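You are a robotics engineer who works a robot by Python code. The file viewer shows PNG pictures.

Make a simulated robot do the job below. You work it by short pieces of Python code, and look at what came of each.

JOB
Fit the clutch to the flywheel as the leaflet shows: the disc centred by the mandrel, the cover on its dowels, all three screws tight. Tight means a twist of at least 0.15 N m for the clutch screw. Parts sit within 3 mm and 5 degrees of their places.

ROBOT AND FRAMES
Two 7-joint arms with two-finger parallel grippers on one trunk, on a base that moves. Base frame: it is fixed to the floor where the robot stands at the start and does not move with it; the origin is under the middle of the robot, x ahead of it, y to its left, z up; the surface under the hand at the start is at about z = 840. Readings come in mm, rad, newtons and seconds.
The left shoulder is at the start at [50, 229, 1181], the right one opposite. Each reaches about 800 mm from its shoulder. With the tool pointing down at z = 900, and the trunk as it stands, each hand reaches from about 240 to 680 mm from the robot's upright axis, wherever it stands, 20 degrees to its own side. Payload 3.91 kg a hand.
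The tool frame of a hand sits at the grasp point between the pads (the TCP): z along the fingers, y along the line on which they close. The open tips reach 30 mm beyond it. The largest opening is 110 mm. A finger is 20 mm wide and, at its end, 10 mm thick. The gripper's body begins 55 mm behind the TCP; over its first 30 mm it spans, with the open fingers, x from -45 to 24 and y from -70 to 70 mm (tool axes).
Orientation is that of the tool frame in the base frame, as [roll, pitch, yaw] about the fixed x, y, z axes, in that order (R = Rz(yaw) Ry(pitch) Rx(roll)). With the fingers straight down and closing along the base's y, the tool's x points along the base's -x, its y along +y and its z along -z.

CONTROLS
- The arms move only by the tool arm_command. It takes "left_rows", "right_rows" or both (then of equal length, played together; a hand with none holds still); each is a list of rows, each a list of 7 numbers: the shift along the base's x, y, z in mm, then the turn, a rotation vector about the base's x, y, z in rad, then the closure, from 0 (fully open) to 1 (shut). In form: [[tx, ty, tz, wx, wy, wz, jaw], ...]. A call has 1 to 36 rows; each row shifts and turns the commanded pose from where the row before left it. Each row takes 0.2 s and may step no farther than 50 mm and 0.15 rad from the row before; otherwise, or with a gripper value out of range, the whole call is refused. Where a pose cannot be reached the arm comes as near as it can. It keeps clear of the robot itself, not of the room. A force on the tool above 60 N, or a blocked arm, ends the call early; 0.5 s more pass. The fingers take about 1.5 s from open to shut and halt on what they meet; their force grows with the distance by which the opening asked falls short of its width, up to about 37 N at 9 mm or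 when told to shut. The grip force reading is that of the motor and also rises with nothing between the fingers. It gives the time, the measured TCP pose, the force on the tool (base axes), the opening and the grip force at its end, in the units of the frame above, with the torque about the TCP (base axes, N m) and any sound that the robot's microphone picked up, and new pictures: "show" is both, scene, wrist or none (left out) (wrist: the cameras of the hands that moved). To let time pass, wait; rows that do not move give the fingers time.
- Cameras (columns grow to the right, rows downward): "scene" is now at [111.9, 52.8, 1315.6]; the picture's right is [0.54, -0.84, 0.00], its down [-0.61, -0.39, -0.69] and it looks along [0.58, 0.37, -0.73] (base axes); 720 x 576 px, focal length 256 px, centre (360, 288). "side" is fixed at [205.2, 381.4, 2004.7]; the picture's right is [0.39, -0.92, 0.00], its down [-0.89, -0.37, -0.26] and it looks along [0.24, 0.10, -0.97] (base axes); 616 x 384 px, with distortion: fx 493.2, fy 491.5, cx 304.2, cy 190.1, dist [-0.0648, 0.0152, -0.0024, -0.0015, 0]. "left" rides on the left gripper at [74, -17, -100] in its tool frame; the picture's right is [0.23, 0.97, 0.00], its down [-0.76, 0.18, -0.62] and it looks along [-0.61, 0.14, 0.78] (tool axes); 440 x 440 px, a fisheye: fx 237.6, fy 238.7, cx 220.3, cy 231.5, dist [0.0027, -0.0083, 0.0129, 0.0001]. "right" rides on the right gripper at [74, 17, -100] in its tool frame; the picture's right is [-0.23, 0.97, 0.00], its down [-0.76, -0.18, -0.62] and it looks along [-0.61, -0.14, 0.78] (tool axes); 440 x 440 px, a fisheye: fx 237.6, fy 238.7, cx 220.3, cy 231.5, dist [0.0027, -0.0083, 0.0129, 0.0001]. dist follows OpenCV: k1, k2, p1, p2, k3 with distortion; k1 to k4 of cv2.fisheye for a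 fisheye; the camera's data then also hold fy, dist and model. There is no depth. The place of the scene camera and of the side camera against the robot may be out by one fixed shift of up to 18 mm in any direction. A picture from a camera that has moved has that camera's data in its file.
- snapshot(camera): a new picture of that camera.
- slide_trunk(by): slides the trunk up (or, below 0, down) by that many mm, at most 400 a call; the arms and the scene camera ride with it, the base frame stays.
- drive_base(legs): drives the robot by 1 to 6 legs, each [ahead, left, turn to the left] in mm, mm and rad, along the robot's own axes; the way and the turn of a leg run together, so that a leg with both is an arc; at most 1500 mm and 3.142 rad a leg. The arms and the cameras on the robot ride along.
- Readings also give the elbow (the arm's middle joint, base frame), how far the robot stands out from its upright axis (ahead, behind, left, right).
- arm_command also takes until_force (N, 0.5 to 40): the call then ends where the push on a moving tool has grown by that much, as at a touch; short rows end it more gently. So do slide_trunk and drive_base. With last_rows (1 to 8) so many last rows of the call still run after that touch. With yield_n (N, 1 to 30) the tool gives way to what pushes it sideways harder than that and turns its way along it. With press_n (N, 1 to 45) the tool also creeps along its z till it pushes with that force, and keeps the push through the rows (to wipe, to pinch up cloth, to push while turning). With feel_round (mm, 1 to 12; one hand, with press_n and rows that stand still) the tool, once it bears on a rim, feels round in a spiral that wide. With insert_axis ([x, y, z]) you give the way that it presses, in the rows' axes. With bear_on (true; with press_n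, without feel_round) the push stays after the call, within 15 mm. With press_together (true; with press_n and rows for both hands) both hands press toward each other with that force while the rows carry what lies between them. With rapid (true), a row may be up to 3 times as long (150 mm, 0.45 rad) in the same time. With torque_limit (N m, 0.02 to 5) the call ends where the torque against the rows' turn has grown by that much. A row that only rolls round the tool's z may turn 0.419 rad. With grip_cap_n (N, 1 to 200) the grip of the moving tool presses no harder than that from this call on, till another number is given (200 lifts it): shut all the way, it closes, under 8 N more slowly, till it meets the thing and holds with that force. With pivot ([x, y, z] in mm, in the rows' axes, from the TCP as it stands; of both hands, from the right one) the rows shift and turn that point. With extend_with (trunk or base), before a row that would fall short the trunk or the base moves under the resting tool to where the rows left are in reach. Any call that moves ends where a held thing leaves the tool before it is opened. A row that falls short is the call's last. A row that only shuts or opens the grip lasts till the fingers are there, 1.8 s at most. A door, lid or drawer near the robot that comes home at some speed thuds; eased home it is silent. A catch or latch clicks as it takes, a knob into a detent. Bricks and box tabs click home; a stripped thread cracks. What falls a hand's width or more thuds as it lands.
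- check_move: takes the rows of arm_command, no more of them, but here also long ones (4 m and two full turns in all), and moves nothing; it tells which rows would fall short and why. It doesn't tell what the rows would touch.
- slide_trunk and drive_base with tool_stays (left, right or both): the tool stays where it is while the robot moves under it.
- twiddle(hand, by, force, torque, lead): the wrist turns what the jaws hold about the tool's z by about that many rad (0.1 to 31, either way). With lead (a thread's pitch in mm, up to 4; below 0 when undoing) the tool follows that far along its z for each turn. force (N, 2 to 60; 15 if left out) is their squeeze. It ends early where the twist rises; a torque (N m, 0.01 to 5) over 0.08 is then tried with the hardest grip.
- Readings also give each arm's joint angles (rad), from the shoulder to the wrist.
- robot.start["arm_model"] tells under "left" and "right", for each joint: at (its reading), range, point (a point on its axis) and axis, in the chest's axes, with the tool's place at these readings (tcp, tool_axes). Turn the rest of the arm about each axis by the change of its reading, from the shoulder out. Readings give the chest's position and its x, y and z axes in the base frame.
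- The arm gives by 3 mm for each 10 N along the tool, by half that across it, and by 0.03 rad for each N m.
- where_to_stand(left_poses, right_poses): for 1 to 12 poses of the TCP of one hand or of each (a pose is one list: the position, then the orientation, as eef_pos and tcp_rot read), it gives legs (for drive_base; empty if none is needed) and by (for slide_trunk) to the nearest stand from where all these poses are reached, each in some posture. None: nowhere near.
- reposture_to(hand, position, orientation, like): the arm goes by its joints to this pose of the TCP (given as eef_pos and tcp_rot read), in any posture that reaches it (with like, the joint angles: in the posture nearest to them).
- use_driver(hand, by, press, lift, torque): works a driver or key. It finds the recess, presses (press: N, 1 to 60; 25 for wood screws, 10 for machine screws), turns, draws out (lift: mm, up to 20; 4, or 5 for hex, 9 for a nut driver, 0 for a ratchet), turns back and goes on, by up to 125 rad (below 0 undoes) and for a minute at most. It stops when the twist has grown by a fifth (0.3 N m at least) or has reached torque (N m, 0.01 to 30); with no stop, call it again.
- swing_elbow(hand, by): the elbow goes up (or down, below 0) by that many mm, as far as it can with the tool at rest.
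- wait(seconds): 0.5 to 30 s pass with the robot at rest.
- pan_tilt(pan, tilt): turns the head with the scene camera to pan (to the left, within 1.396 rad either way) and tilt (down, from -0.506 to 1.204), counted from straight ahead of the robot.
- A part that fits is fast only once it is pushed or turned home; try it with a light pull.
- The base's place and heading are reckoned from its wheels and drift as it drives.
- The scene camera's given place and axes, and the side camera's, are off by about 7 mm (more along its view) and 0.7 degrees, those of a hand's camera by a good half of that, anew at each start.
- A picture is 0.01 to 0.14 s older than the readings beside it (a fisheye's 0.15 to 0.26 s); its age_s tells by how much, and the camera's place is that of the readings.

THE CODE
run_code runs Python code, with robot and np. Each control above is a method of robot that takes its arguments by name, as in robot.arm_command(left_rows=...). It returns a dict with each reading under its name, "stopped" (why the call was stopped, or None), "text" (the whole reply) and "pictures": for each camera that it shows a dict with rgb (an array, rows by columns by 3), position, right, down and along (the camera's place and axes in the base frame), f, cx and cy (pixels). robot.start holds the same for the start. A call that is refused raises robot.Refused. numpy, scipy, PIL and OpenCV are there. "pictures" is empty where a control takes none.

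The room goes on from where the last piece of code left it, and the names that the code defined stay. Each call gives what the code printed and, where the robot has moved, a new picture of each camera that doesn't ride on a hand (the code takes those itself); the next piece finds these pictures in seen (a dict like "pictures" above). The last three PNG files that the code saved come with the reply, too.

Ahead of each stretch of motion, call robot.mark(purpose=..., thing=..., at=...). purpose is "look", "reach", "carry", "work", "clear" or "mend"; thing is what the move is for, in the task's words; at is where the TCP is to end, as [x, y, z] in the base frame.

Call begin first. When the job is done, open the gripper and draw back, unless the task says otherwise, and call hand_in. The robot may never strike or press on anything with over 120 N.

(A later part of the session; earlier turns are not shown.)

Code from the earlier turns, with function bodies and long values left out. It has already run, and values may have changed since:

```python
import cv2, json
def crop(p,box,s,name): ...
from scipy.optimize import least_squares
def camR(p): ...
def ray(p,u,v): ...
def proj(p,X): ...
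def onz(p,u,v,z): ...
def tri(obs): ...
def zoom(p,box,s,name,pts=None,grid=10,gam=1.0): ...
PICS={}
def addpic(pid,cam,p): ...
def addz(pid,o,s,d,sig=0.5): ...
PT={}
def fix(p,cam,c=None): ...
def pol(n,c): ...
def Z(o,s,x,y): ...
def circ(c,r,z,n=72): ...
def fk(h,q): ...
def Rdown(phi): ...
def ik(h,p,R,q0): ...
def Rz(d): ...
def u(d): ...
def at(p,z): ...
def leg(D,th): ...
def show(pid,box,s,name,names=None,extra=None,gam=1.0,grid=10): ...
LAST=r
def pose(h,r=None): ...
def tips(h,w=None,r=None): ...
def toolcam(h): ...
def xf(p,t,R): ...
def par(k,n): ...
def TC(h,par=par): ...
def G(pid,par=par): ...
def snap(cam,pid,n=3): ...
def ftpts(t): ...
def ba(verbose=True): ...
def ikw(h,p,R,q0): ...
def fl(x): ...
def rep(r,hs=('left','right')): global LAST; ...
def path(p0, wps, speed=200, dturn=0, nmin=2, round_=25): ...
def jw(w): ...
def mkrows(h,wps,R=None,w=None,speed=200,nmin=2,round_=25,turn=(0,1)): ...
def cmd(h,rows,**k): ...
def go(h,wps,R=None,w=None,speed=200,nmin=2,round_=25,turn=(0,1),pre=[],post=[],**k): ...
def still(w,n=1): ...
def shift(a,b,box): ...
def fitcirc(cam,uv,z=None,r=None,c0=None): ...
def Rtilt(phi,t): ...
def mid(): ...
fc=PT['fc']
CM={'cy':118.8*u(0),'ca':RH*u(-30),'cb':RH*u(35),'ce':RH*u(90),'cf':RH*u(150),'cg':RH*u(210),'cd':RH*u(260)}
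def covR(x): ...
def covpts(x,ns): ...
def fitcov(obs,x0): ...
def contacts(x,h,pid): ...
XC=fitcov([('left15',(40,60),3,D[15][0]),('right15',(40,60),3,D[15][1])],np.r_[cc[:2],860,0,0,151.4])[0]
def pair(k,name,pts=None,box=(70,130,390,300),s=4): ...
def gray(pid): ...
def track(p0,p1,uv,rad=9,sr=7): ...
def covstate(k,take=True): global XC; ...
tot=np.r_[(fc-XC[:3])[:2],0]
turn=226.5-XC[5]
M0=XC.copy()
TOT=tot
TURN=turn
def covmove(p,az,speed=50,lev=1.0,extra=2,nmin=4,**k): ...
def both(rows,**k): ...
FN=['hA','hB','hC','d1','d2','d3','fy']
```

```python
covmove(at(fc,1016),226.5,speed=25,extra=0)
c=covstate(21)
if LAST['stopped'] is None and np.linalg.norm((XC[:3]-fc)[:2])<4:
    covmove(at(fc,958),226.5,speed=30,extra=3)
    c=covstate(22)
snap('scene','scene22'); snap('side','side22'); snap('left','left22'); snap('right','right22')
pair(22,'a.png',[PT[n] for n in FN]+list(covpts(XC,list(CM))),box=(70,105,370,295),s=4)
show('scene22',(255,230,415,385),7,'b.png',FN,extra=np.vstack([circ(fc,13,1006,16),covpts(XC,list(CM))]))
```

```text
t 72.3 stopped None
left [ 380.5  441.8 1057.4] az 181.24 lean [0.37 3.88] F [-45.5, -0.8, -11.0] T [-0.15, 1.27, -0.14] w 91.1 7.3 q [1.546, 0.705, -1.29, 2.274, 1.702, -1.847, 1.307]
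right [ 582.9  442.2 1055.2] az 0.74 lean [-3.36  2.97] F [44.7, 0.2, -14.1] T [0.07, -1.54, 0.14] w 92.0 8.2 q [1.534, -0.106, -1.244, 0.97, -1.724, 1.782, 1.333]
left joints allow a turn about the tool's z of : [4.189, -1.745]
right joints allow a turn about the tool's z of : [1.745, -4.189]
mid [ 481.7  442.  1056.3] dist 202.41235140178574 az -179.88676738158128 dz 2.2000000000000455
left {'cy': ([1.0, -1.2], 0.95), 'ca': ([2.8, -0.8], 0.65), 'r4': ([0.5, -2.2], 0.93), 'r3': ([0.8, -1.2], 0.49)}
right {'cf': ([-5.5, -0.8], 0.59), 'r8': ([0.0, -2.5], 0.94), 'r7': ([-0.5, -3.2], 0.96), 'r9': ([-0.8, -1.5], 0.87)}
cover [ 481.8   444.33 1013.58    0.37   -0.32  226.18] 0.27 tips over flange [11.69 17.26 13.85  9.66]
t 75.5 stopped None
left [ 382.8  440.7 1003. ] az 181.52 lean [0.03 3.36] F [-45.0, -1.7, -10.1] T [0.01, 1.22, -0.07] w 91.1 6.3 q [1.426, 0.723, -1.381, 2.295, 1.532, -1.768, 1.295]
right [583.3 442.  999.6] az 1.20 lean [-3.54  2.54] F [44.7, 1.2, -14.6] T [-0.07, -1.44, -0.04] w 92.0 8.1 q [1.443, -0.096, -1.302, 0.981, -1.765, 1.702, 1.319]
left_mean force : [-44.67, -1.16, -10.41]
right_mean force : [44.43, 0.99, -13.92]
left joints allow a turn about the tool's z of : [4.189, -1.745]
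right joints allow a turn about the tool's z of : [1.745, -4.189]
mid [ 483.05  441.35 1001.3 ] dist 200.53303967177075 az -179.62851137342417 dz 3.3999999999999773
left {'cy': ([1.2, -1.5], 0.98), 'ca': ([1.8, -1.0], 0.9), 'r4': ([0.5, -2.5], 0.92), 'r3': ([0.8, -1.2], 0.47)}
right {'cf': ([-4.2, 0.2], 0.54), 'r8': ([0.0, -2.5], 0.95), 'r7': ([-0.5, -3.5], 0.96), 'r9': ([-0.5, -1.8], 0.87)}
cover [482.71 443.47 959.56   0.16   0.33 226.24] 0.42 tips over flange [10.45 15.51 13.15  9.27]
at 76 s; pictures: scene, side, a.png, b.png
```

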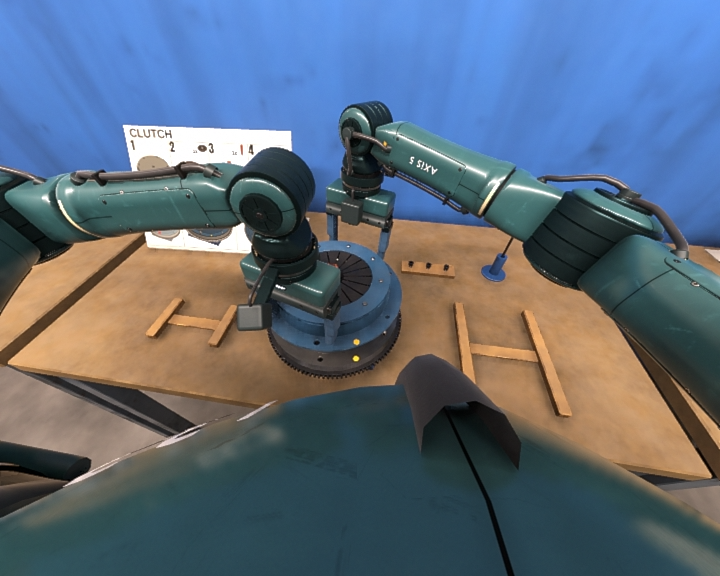

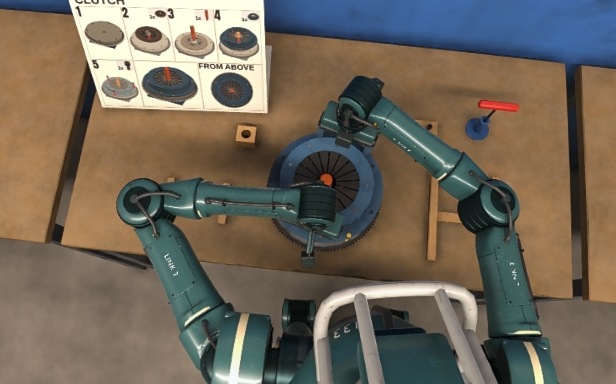

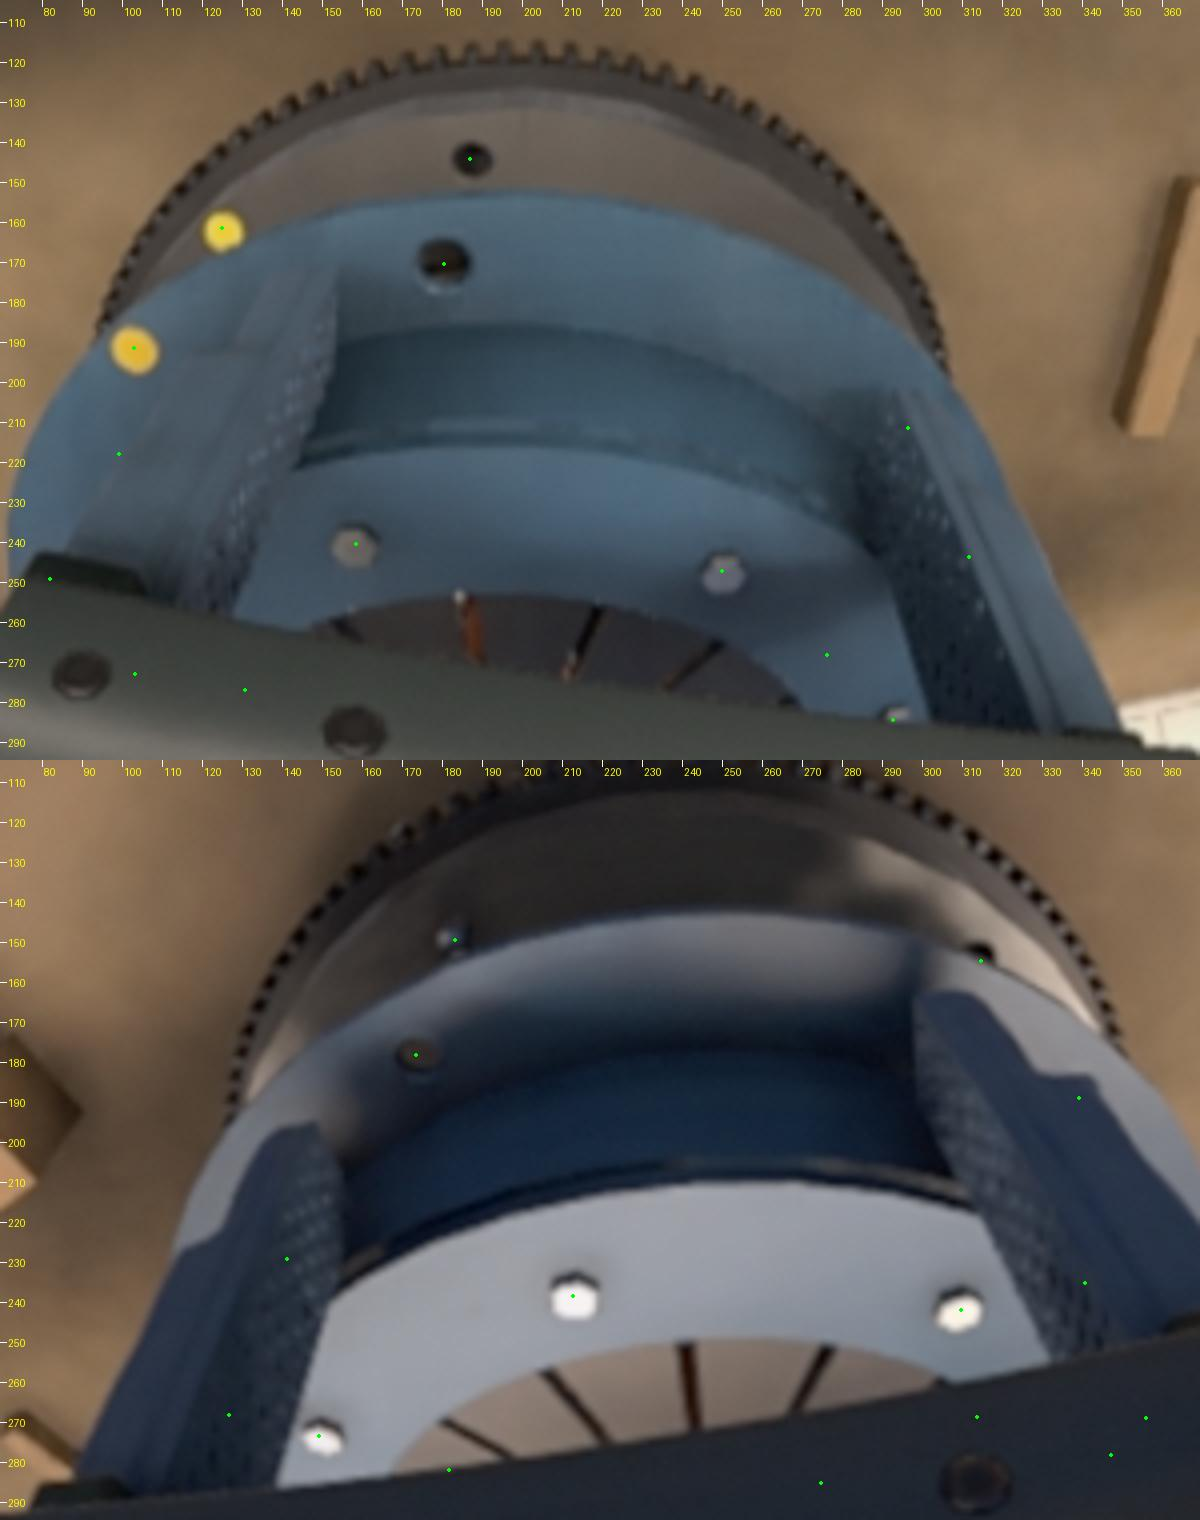

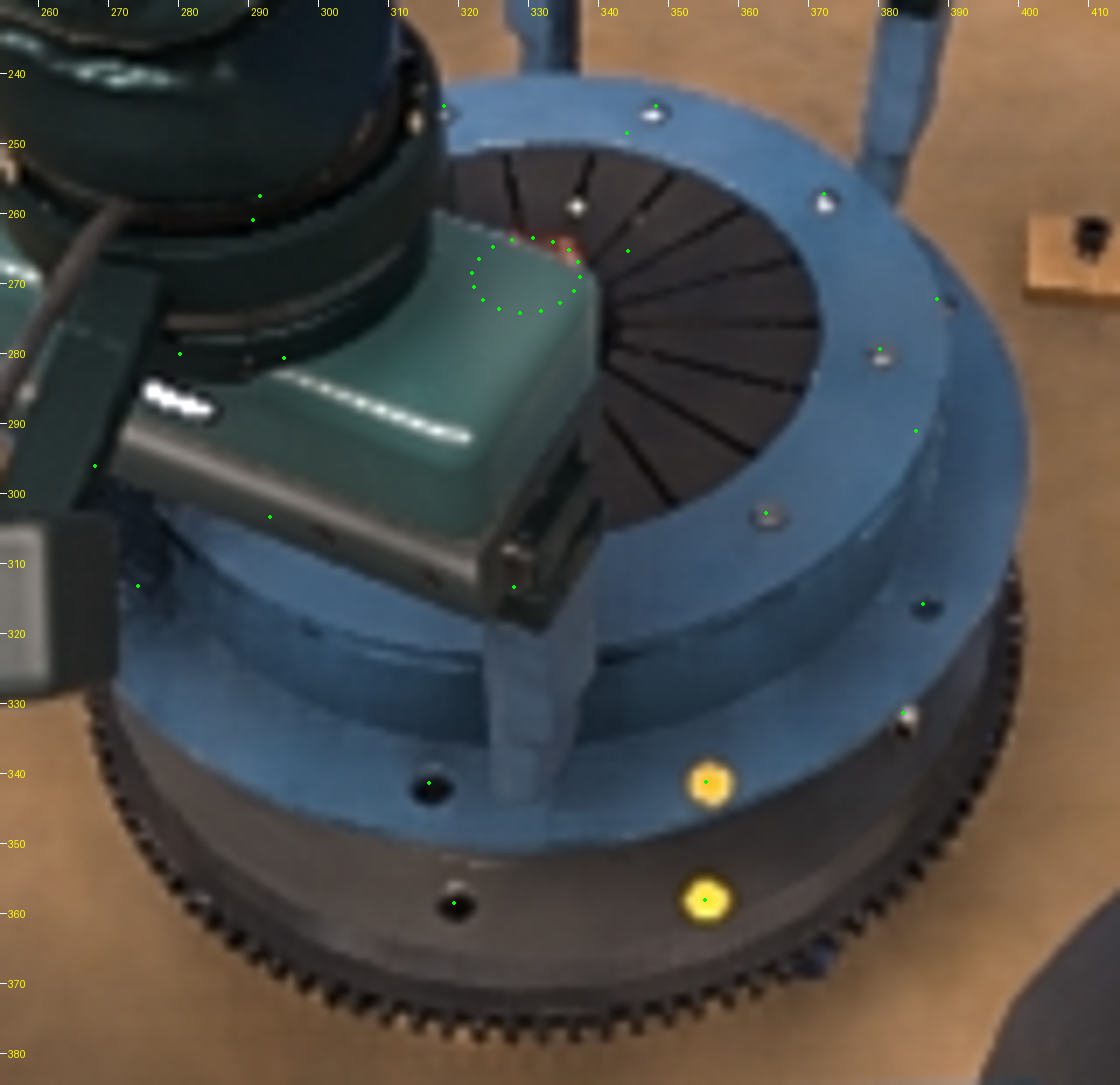

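```python
def jointfit(obs,x0):
    def f(x):
        r=[]
        for i,(pid,o,s,d) in enumerate(obs):
            c=x[6+6*i:12+6*i]; cam=fix(G(pid),None,c)
            X=[covpts(x[:6],[n])[0] if n in CM else PT[n] for n in d]
            r+=list(((proj(cam,X)-[Z(o,s,*v) for v in d.values()])/0.35).ravel())
            r+=list(c/np.repeat({'scene':(1,0.002),'side':(0.2,0.0002)}.get(PICS[pid][0],(0.6,0.002)),3))
        return np.array(r)
    s=least_squares(f,np.r_[x0,np.zeros(6*len(obs))],x_scale='jac',loss='soft_l1',f_scale=2)
    print('fit',s.x[:6],np.sqrt(np.diag(np.linalg.inv(s.jac.T@s.jac)))[:6],np.sqrt(np.mean(s.fun**2))); return s.x[:6]
dl=dict(cy=(134,350),ca=(444,266),r4=(354,549),r3=(724,577)); dr=dict(cf=(418,299),r8=(575,541),r7=(959,554),r9=(323,682))
XC=jointfit([('left22',(70,105),4,dict(dl,fy=(224,231),hA=(472,161))),('right22',(70,105),4,dict(dr,d2=(451,182))),
 ('scene22',(255,230),7,dict(cy=(710,783),ca=(432,786),cb=(925,606),r5=(768,517),r6=(881,355),r7=(824,202),r8=(654,113),fy=(707,900),hA=(456,903),d1=(907,714)))],XC)
REF={'left':('left22',{n:Z((70,105),4,*v) for n,v in dl.items()}),'right':('right22',{n:Z((70,105),4,*v) for n,v in dr.items()})}
# flywheel target from its hole pattern
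pairs=dict(hA='ca',hB='ce',hC='cg',d1='cb',d2='cf',d3='cd',fy='cy')
s=least_squares(lambda x:np.ravel([(x[:2]+(Rz(x[2])@CM[b])[:2]-PT[a][:2]) for a,b in pairs.items()]),[482,444,226]); TG=s.x; print(TG,fc,np.abs(s.fun).max())
covmove(at(TG,920),TG[2],speed=25,extra=3)
c=covstate(23)
snap('scene','scene23'); snap('side','side23'); snap('left','left23'); snap('right','right23')
pair(23,'a.png',[PT[n] for n in FN]+list(covpts(XC,list(CM)))+list(circ(TG,125,903.3)),box=(70,105,370,295),s=4)
show('scene23',(255,240,415,385),7,'b.png',FN,extra=np.vstack([circ(fc,13,1006,16),covpts(XC,list(CM))]))
show('side23',(255,120,395,260),7,'c.png',FN,extra=np.vstack([circ(fc,13,1006,16),covpts(XC,list(CM))]))
```

```text
fit [481.65 443.11 959.92   0.35   0.92 226.31] [0.32 0.21 0.34 0.17 0.23 0.11] 0.6253890272298769
[482.5  444.39 226.47] [482.31 444.36 903.65] 0.5536598641571118
t 78.3 stopped None
left [382.8 441.5 961.2] az 181.81 lean [0.59 2.92] F [-44.2, 0.2, -11.1] T [-0.07, 1.11, -0.05] w 91.2 7.1 q [1.339, 0.74, -1.449, 2.295, 1.391, -1.7, 1.279]
right [582.  443.7 962. ] az 1.32 lean [-2.79  2.03] F [44.0, -0.2, -13.7] T [0.06, -1.48, 0.07] w 92.0 7.8 q [1.388, -0.101, -1.349, 0.972, -1.803, 1.637, 1.309]
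left_mean force : [-45.05, -0.72, -10.38]
right_mean force : [44.86, 0.17, -13.87]
left joints allow a turn about the tool's z of : [4.189, -1.745]
right joints allow a turn about the tool's z of : [1.745, -4.189]
mid [482.4 442.6 961.6] dist 199.21375454521203 az -179.36724101234634 dz -0.7999999999999545
left {'cy': ([0.0, 0.0], 0.99), 'ca': ([0.0, 0.0], 0.97), 'r4': ([-0.5, 0.0], 0.94), 'r3': ([0.0, 0.2], 0.98)}
right {'cf': ([1.8, -1.0], 0.92), 'r8': ([0.0, -0.2], 0.99), 'r7': ([0.0, 0.0], 1.0), 'r9': ([0.0, 0.0], 1.0)}
cover [481.8  444.18 921.52  -0.19  -0.21 226.35] 0.79 tips over flange [ 7.7  12.62 12.47  8.83]
at 78 s; pictures: scene, side, a.png, b.png, c.png
```

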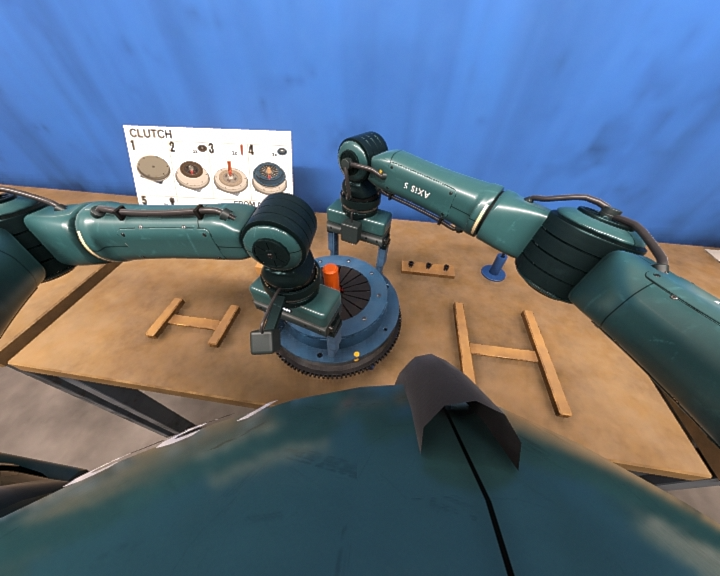

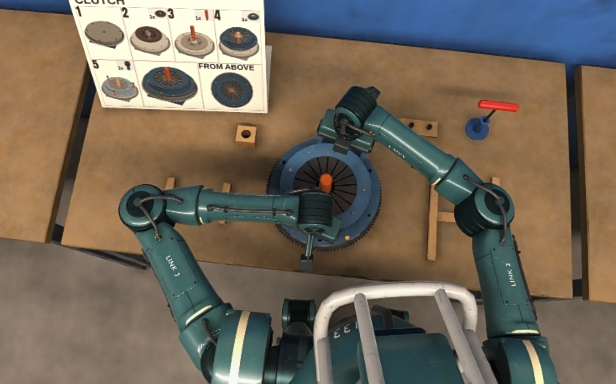

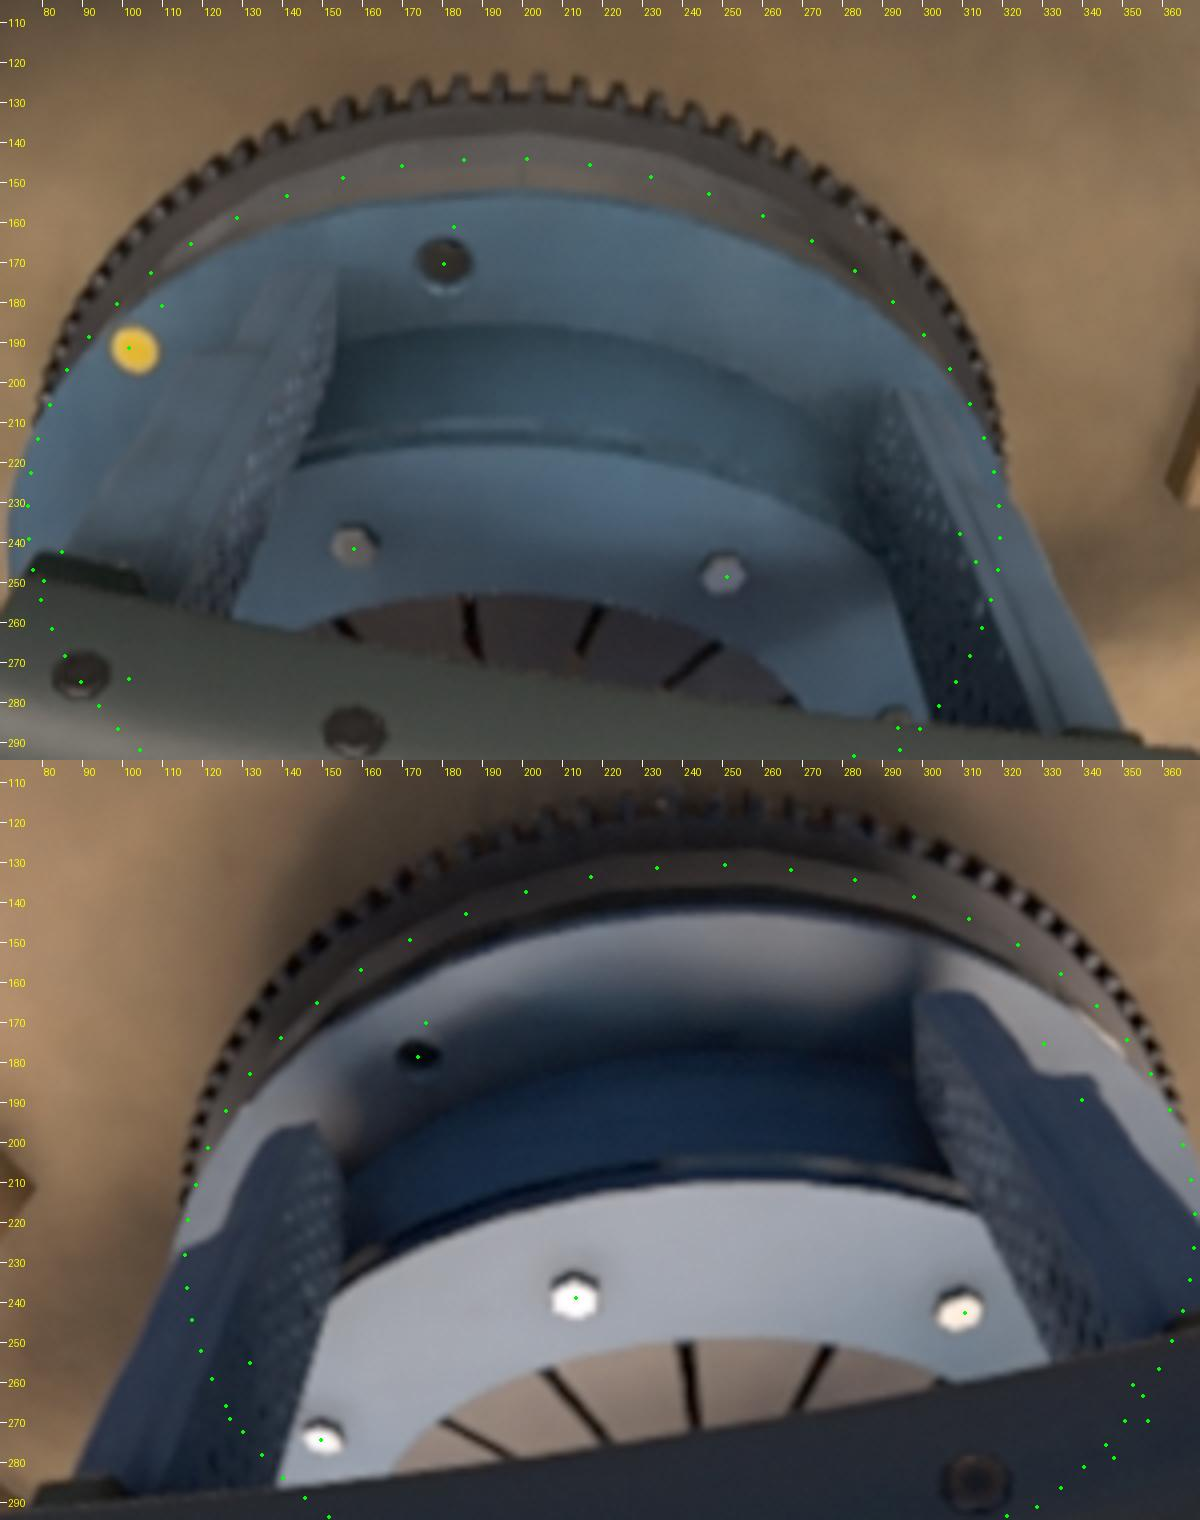

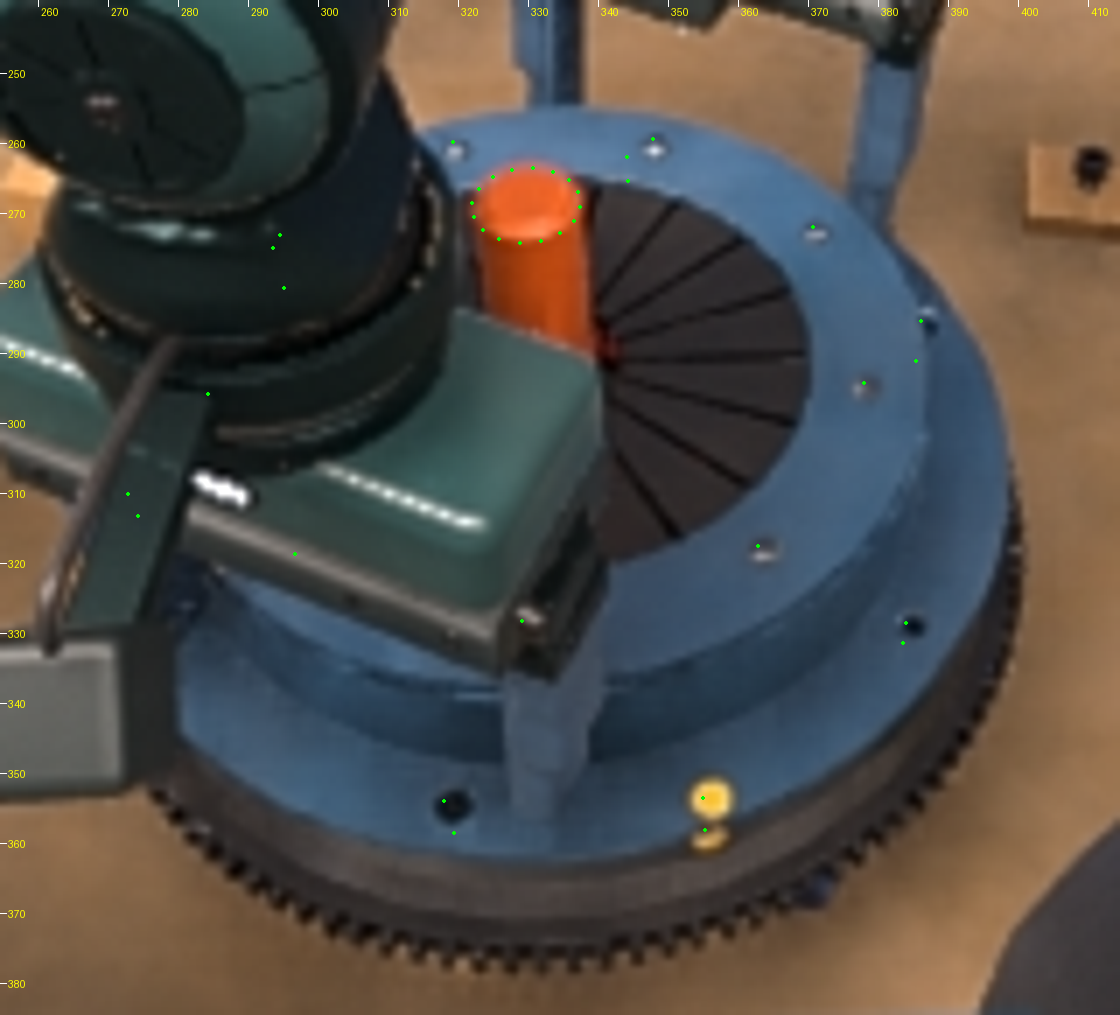

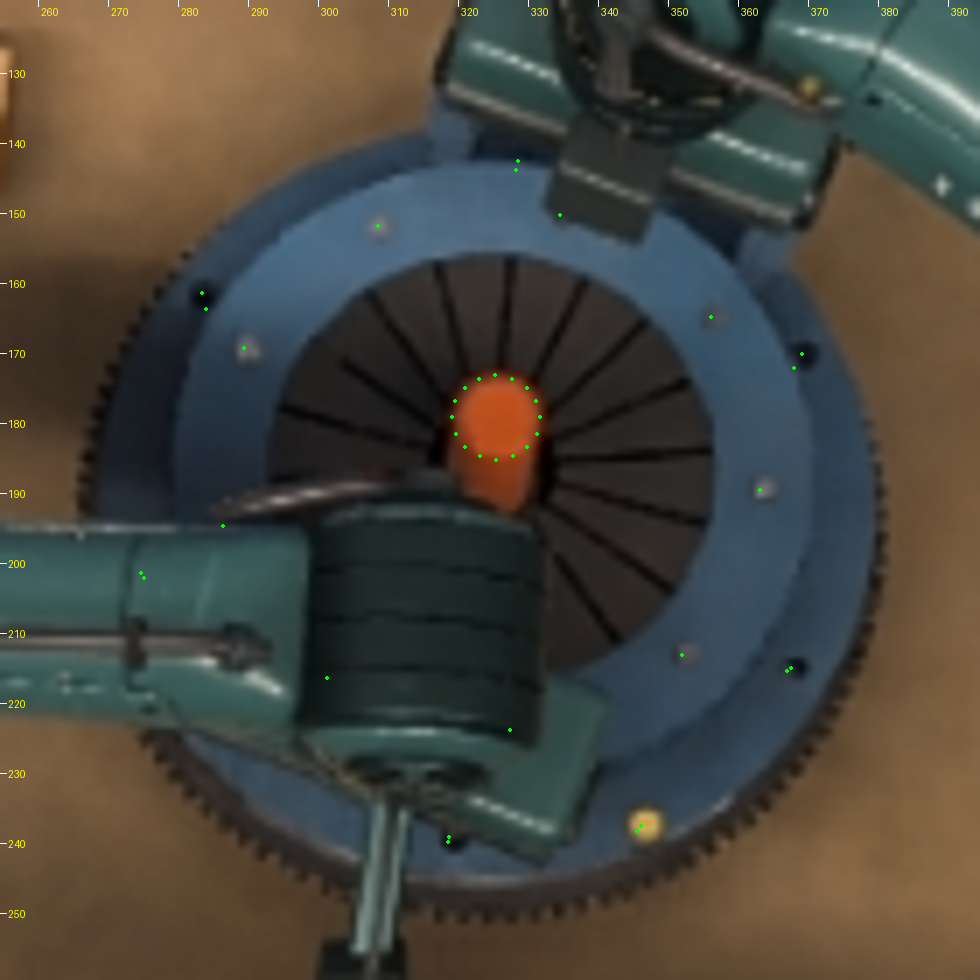

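```python
def cent(pid,uv,rad,mode):
    a=PICS[pid][1]['rgb'].astype(np.float32)
    g={'dark':-a.mean(2),'yellow':a[...,0]+a[...,1]-a[...,2],'red':a[...,0]-0.5*a[...,2],'light':a.mean(2)}[mode]
    uv=np.array(uv,float); n=int(rad*1.6+2); yy,xx=np.mgrid[-n:n+1,-n:n+1]; rr=np.hypot(xx,yy)
    for i in range(6):
        w=cv2.getRectSubPix(np.ascontiguousarray(g),(2*n+1,)*2,tuple(map(float,uv)))
        bg=np.median(w[(rr>rad+.5)&(rr<rad+2)]); w=w-bg; w=np.clip(w-0.25*w[rr<rad].max(),0,None)*np.clip(rad+1-rr,0,1)
        uv+=[(w*xx).sum()/w.sum(),(w*yy).sum()/w.sum()]
    return uv
SF={}
for n,m in dict(hA='dark',hB='dark',hC='dark',fy='yellow').items():
    q=proj(G('side1'),PT[n])[0]; SF[n]=cent('side0' if n=='hB' else 'side1',q,2.6,m); print(n,SF[n]-q)
def sidecov(pid,names):
    d={}
    for n in names:
        q=proj(G(pid),covpts(XC,[n]))[0]; d[n]=cent(pid,q,2.5,'yellow' if n=='cy' else 'red' if n[0]=='r' else 'dark'); print(n,d[n]-q,end='; ')
    print(); return d
ds=sidecov('side23',['cy','cb','ce','r5','r6','r7','r9','r1'])
O=(.5,.5)
hl=('left23',O,1,REF['left'][1]); hr=('right23',O,1,REF['right'][1])
sc=('scene23',(255,240),7,dict(cy=(711,799),ca=(453,803),cb=(912,625),r5=(763,549),r6=(866,387),r7=(816,233),r8=(655,148),r9=(456,150),fy=(707,830),hA=(456,833),d1=(907,644)))
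print(shift('scene22','scene23',(140,285,250,360)),shift('scene22','scene23',(445,295,540,360)))
jointfit([('side23',O,1,dict(ds,**SF))],XC)
jointfit([sc],XC)
X23=jointfit([hl,hr,sc,('side23',O,1,dict(ds,**SF))],XC); print(TG)
```

```text
hA [0.13 0.38]
hB [0.28 0.35]
hC [0.14 0.07]
fy [0.17 0.16]
cy [ 0.67 -0.11]; cb [ 0.88 -0.28]; ce [0.48 0.09]; r5 [ 0.9  -0.26]; r6 [ 0.51 -0.19]; r7 [ 0.73 -0.06]; r9 [0.37 0.06]; r1 [0.54 0.19]; 
[0.07 0.44] [-0.11 -0.05]
fit [482.23 443.06 921.57  -0.38   0.37 226.58] [1.15 0.45 3.56 0.91 0.89 0.26] 0.3710649997211784
fit [482.77 444.33 918.01  -0.3    0.23 226.77] [1.31 0.76 1.75 0.53 0.59 0.25] 0.2851602519638126
fit [482.39 443.68 920.04  -0.15  -0.08 226.59] [0.35 0.27 0.55 0.17 0.25 0.11] 0.6497921912503182
[482.5  444.39 226.47]
at 78 s; pictures: none, as the robot has not moved
```

```python
both([[0.05,0.4,-2,0,0,-0.001]]*2+[[0,0,-1.5,0,0,0]]*8+still(90,3),press_n=45,press_together=True)
c=covstate(24)
snap('scene','scene24'); snap('side','side24'); snap('left','left24'); snap('right','right24')
pair(24,'a.png',[PT[n] for n in ['d2','hA']],box=(70,105,370,295),s=4)
show('scene24',(255,240,415,385),7,'b.png',['d1'])
show('side24',(255,120,395,260),7,'c.png',FN)
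```

```text
t 81.1 stopped None
left [382.  443.3 949.9] az 181.70 lean [0.94 2.98] F [-44.3, -0.5, 1.5] T [0.14, 1.2, 0.06] w 91.2 7.3 q [1.314, 0.745, -1.468, 2.292, 1.347, -1.684, 1.265]
right [582.3 444.1 949.1] az 1.26 lean [-2.74  2.32] F [46.3, -0.3, -5.9] T [0.11, -1.44, -0.02] w 92.4 8.4 q [1.368, -0.105, -1.36, 0.958, -1.813, 1.613, 1.302]
left_mean force : [-44.96, 0.07, 0.96]
right_mean force : [45.43, 0.04, -6.55]
left joints allow a turn about the tool's z of : [4.363, -1.745]
right joints allow a turn about the tool's z of : [1.745, -4.189]
mid [482.15 443.7  949.5 ] dist 200.30319518170444 az -179.77116135854945 dz 0.7999999999999545
left {'cy': ([0.2, -0.2], 0.99), 'ca': ([0.0, -1.5], 0.79), 'r4': ([-0.2, 0.0], 0.88), 'r3': ([0.0, 0.2], 0.98)}
right {'cf': ([7.0, -7.0], 0.86), 'r8': ([0.0, -0.5], 0.99), 'r7': ([0.0, -0.2], 1.0), 'r9': ([0.0, -0.2], 1.0)}
cover [482.01 444.64 908.32  -0.97   0.17 225.47] 2.02 tips over flange [ 8.42 14.64 14.22  8.9 ]
at 81 s; pictures: scene, side, a.png, b.png, c.png
```

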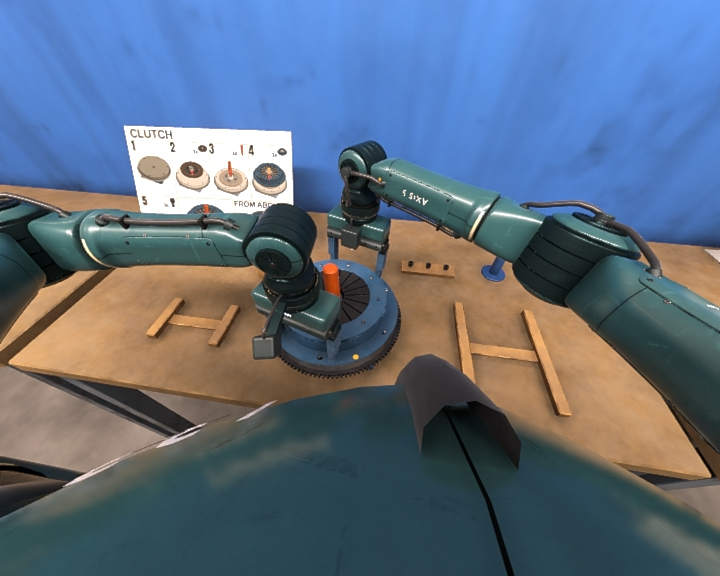

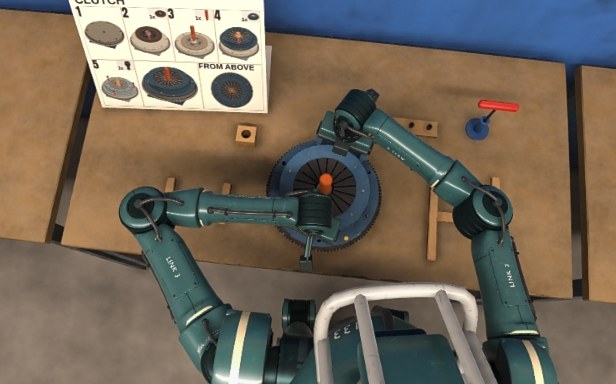

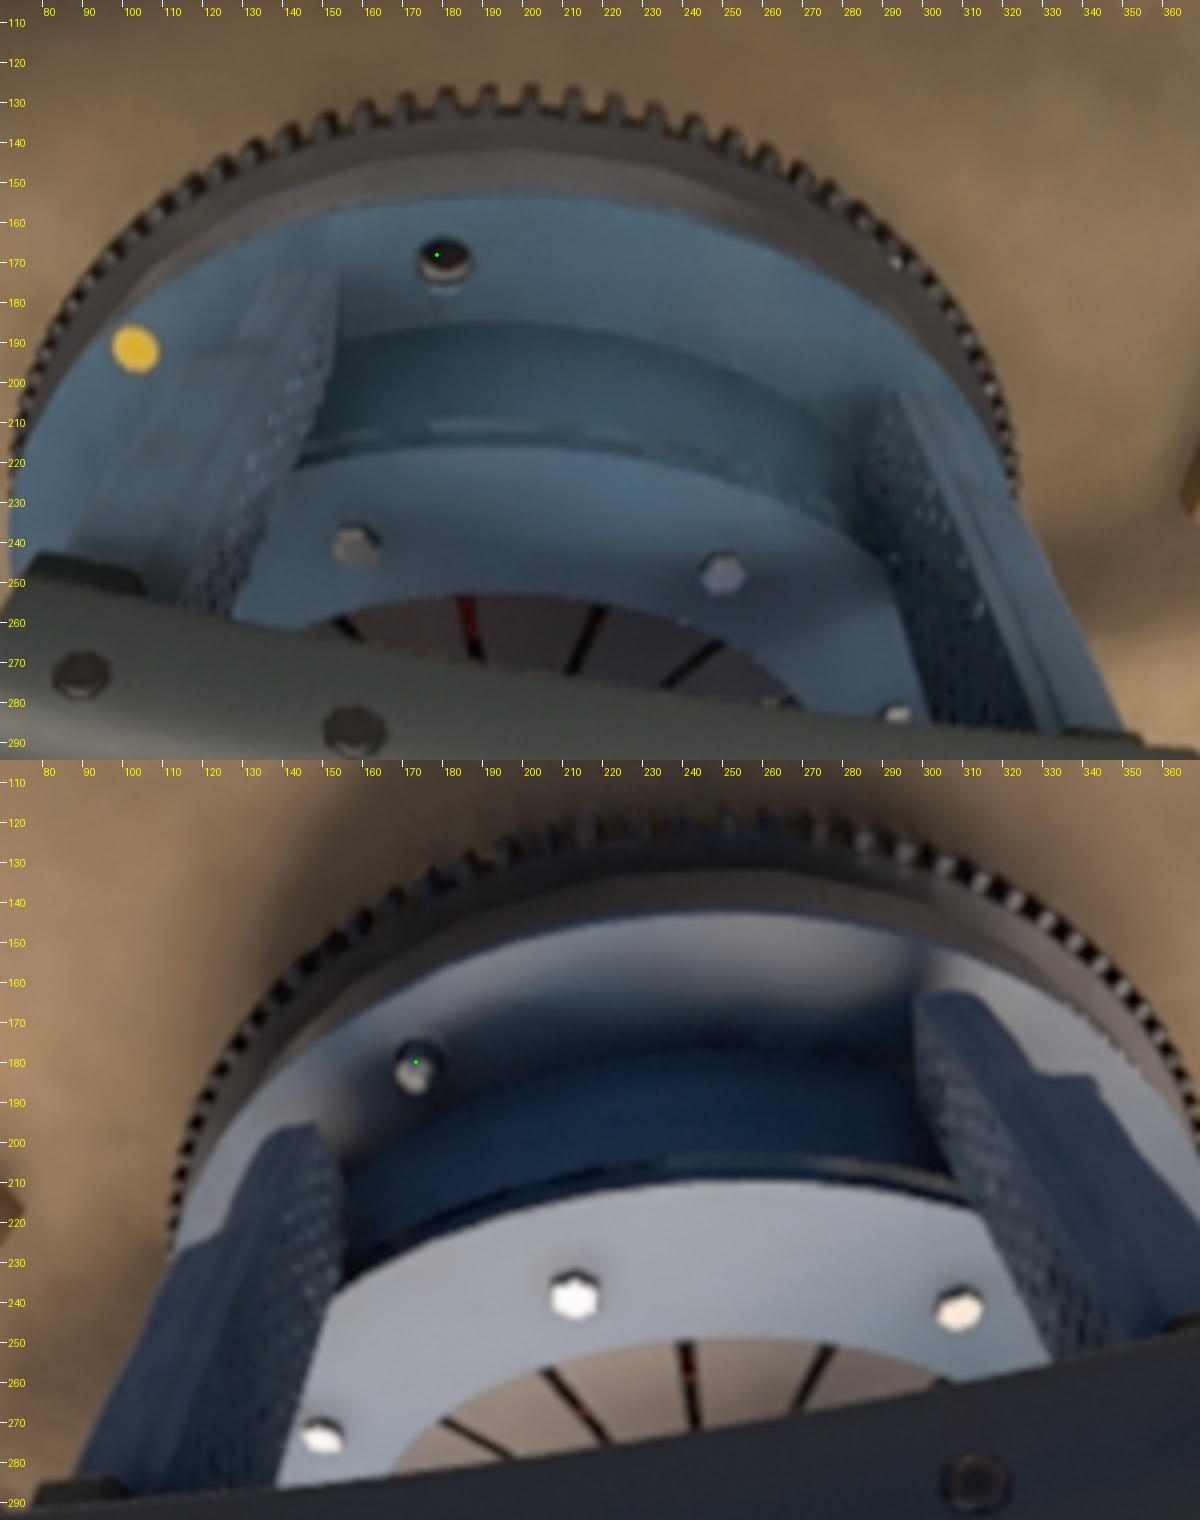

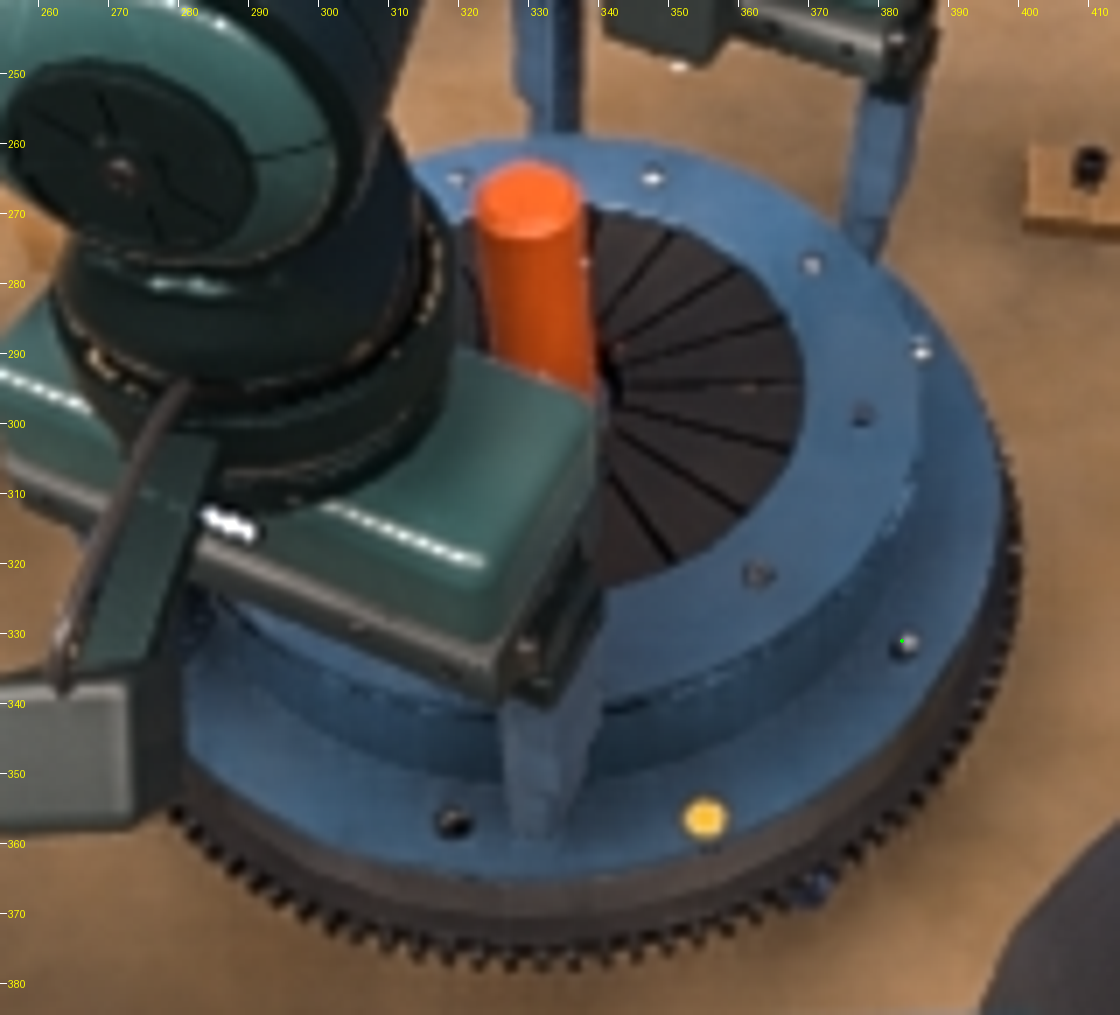

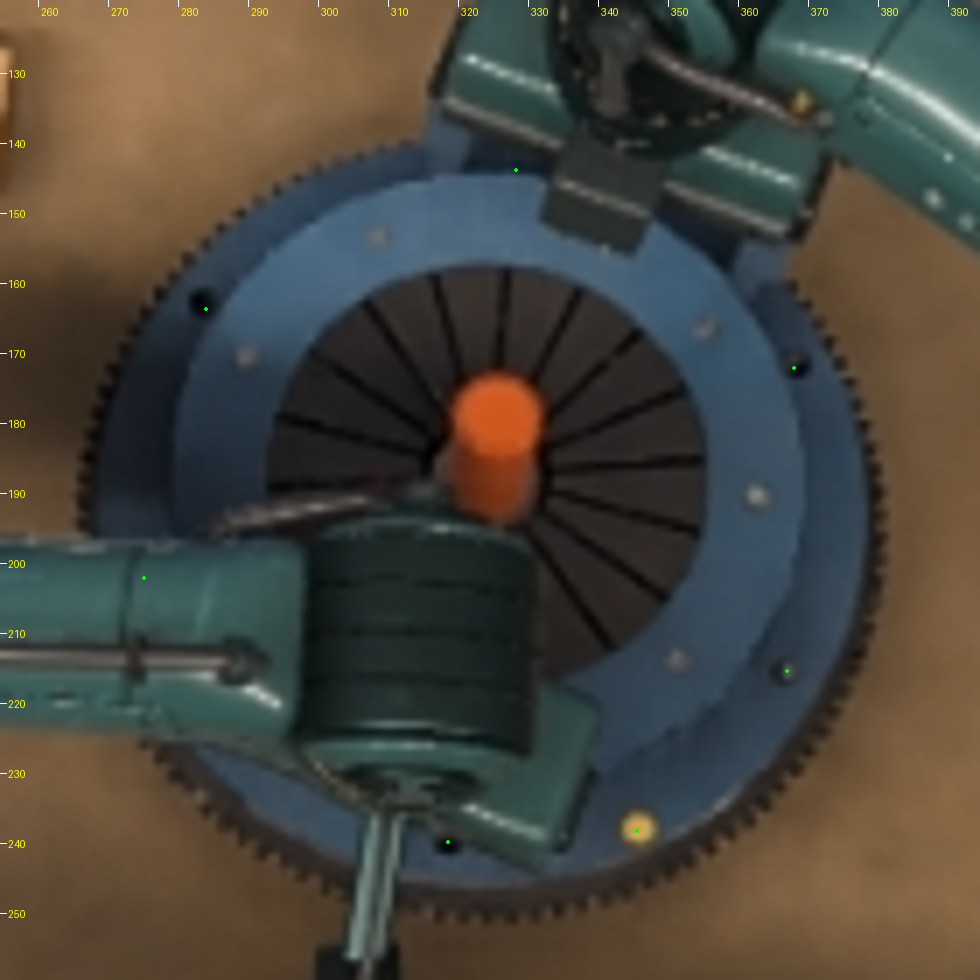

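```python
both([[0,0,-2,0,0,0]]*3+still(90,2),press_n=40,press_together=True)
robot.mark(purpose='clear',thing='cover',at=fl(at(740*u(17)+200*u(107),1010)))
ws=[0.15,0.25,0.25,0.2,0.15]
rep(robot.arm_command(left_rows=[fl(22*w*u(180.5))+[0,0,0,jw(90)] for w in ws],right_rows=[fl(22*w*u(0.5))+[0,0,0,jw(90)] for w in ws]))
for a,b,hd in [(165,235,30),(175,240,26),(190,250,17)]:
    o=a*u(17)+b*u(107)+[0,0,1181]; print('stand',a,b,hd,o); q=np.array([1.4,0,-1.35,1,-1.8,1.6,1.3])
    for n,p,phi in [('s1',at(PT['s1'],885),340),('hB',at(PT['hB'],950),317),('s3',at(PT['s3'],885),100),('hC',at(PT['hC'],950),77),('s2',at(PT['s2'],885),150),('hA',at(PT['hA'],950),197),('key',at(PT['hold'],1000),107),('hCk',at(PT['hC'],1080),77),('hAk',at(PT['hA'],1080),107)]:
        q,e=ik('right',Rz(-hd)@(p-o),Rdown(phi-hd),q); print(n,q,round(e,1))
```

```text
t 82.3 stopped None
left [381.5 443.3 949.7] az 181.41 lean [1.93 2.89] F [-38.3, 3.0, 14.5] T [0.09, 1.04, -0.13] w 91.2 6.9 q [1.311, 0.752, -1.468, 2.3, 1.33, -1.677, 1.265]
right [582.5 444.1 949. ] az 1.38 lean [-2.97  2.31] F [42.4, -2.7, 4.4] T [-0.05, -1.19, -0.06] w 92.4 8.5 q [1.368, -0.11, -1.358, 0.941, -1.808, 1.613, 1.29]
left_mean force : [-39.38, 2.32, 14.65]
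right_mean force : [41.48, -1.85, 5.54]
left joints allow a turn about the tool's z of : [4.363, -1.745]
right joints allow a turn about the tool's z of : [1.745, -4.189]
mid [482.   443.7  949.35] dist 201.00281092561863 az -179.77195830061103 dz 0.7000000000000455
t 83.8 stopped None
left [374.3 444.1 947.9] az 182.33 lean [5.15 2.71] F [-0.2, 1.4, 0.6] T [-0.02, 0.01, -0.02] w 89.2 0.1 q [1.293, 0.787, -1.473, 2.367, 1.262, -1.66, 1.311]
right [586.1 450.  944.8] az 2.81 lean [-6.69  2.23] F [1.5, -0.2, 0.1] T [-0.05, -0.05, 0.07] w 90.2 0.4 q [1.372, -0.161, -1.349, 0.812, -1.765, 1.618, 1.189]
left joints allow a turn about the tool's z of : [4.363, -1.745]
right joints allow a turn about the tool's z of : [1.745, -4.189]
stand 165 235 30 [  89.08  272.97 1181.  ]
s1 [ 1.26  0.53 -1.34  1.04 -1.83  1.5   1.36] 0.0
hB [ 1.25  0.67 -1.29  1.77 -1.8   1.7   2.33] 0.0
s3 [ 1.27  0.74 -1.39  1.12 -1.76  1.45 -0.85] 0.1
hC [ 1.37  0.06 -1.4   1.2  -1.82  1.65  0.3 ] 0.0
s2 [ 1.3   0.65 -1.43  1.09 -1.75  1.45 -1.65] 0.0
hA [ 1.35  0.36 -1.51  2.09 -1.76  1.66 -1.2 ] 0.0
key [ 1.48  0.92 -1.37  1.01 -1.69  1.65 -1.26] 0.0
hCk [ 1.64  0.04 -1.36  1.17 -1.59  1.79  0.31] 0.0
hAk [ 1.59  0.33 -1.28  2.06 -1.41  1.82  0.41] 0.0
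stand 175 240 26 [  97.18  280.68 1181.  ]
s1 [ 1.28  0.44 -1.35  1.   -1.84  1.5   1.34] 0.0
hB [ 1.26  0.59 -1.3   1.75 -1.81  1.71  2.31] 0.0
s3 [ 1.29  0.65 -1.41  1.09 -1.76  1.46 -0.86] 0.1
hC [ 1.37 -0.02 -1.41  1.17 -1.82  1.64  0.28] 0.0
s2 [ 1.31  0.56 -1.44  1.06 -1.76  1.46 -1.67] 0.0
hA [ 1.36  0.3  -1.52  2.07 -1.75  1.65 -1.22] 0.0
key [ 1.5   0.82 -1.38  0.97 -1.69  1.65 -1.28] 0.0
hCk [ 1.64 -0.04 -1.37  1.14 -1.59  1.78  0.29] 0.0
hAk [ 1.59  0.26 -1.29  2.04 -1.42  1.82  0.39] 0.0
stand 190 250 17 [ 108.6   294.63 1181.  ]
s1 [ 1.3   0.22 -1.38  0.84 -1.85  1.49  1.25] 0.0
hB [ 1.28  0.41 -1.32  1.66 -1.83  1.72  2.25] 0.0
s3 [ 1.32  0.42 -1.43  0.93 -1.78  1.46 -0.94] 0.1
hC [ 1.37 -0.2  -1.43  1.07 -1.83  1.64  0.2 ] 0.0
s2 [ 1.33  0.33 -1.46  0.9  -1.77  1.46 -1.75] 0.1
hA [ 1.37  0.16 -1.54  2.02 -1.75  1.65 -1.29] 0.0
key [ 1.53  0.57 -1.41  0.8  -1.69  1.64 -1.36] 0.1
hCk [ 1.66 -0.22 -1.37  1.03 -1.59  1.77  0.2 ] 0.0
hAk [ 1.6   0.12 -1.29  1.98 -1.43  1.82  0.31] 0.0
at 84 s; pictures: scene, side
```

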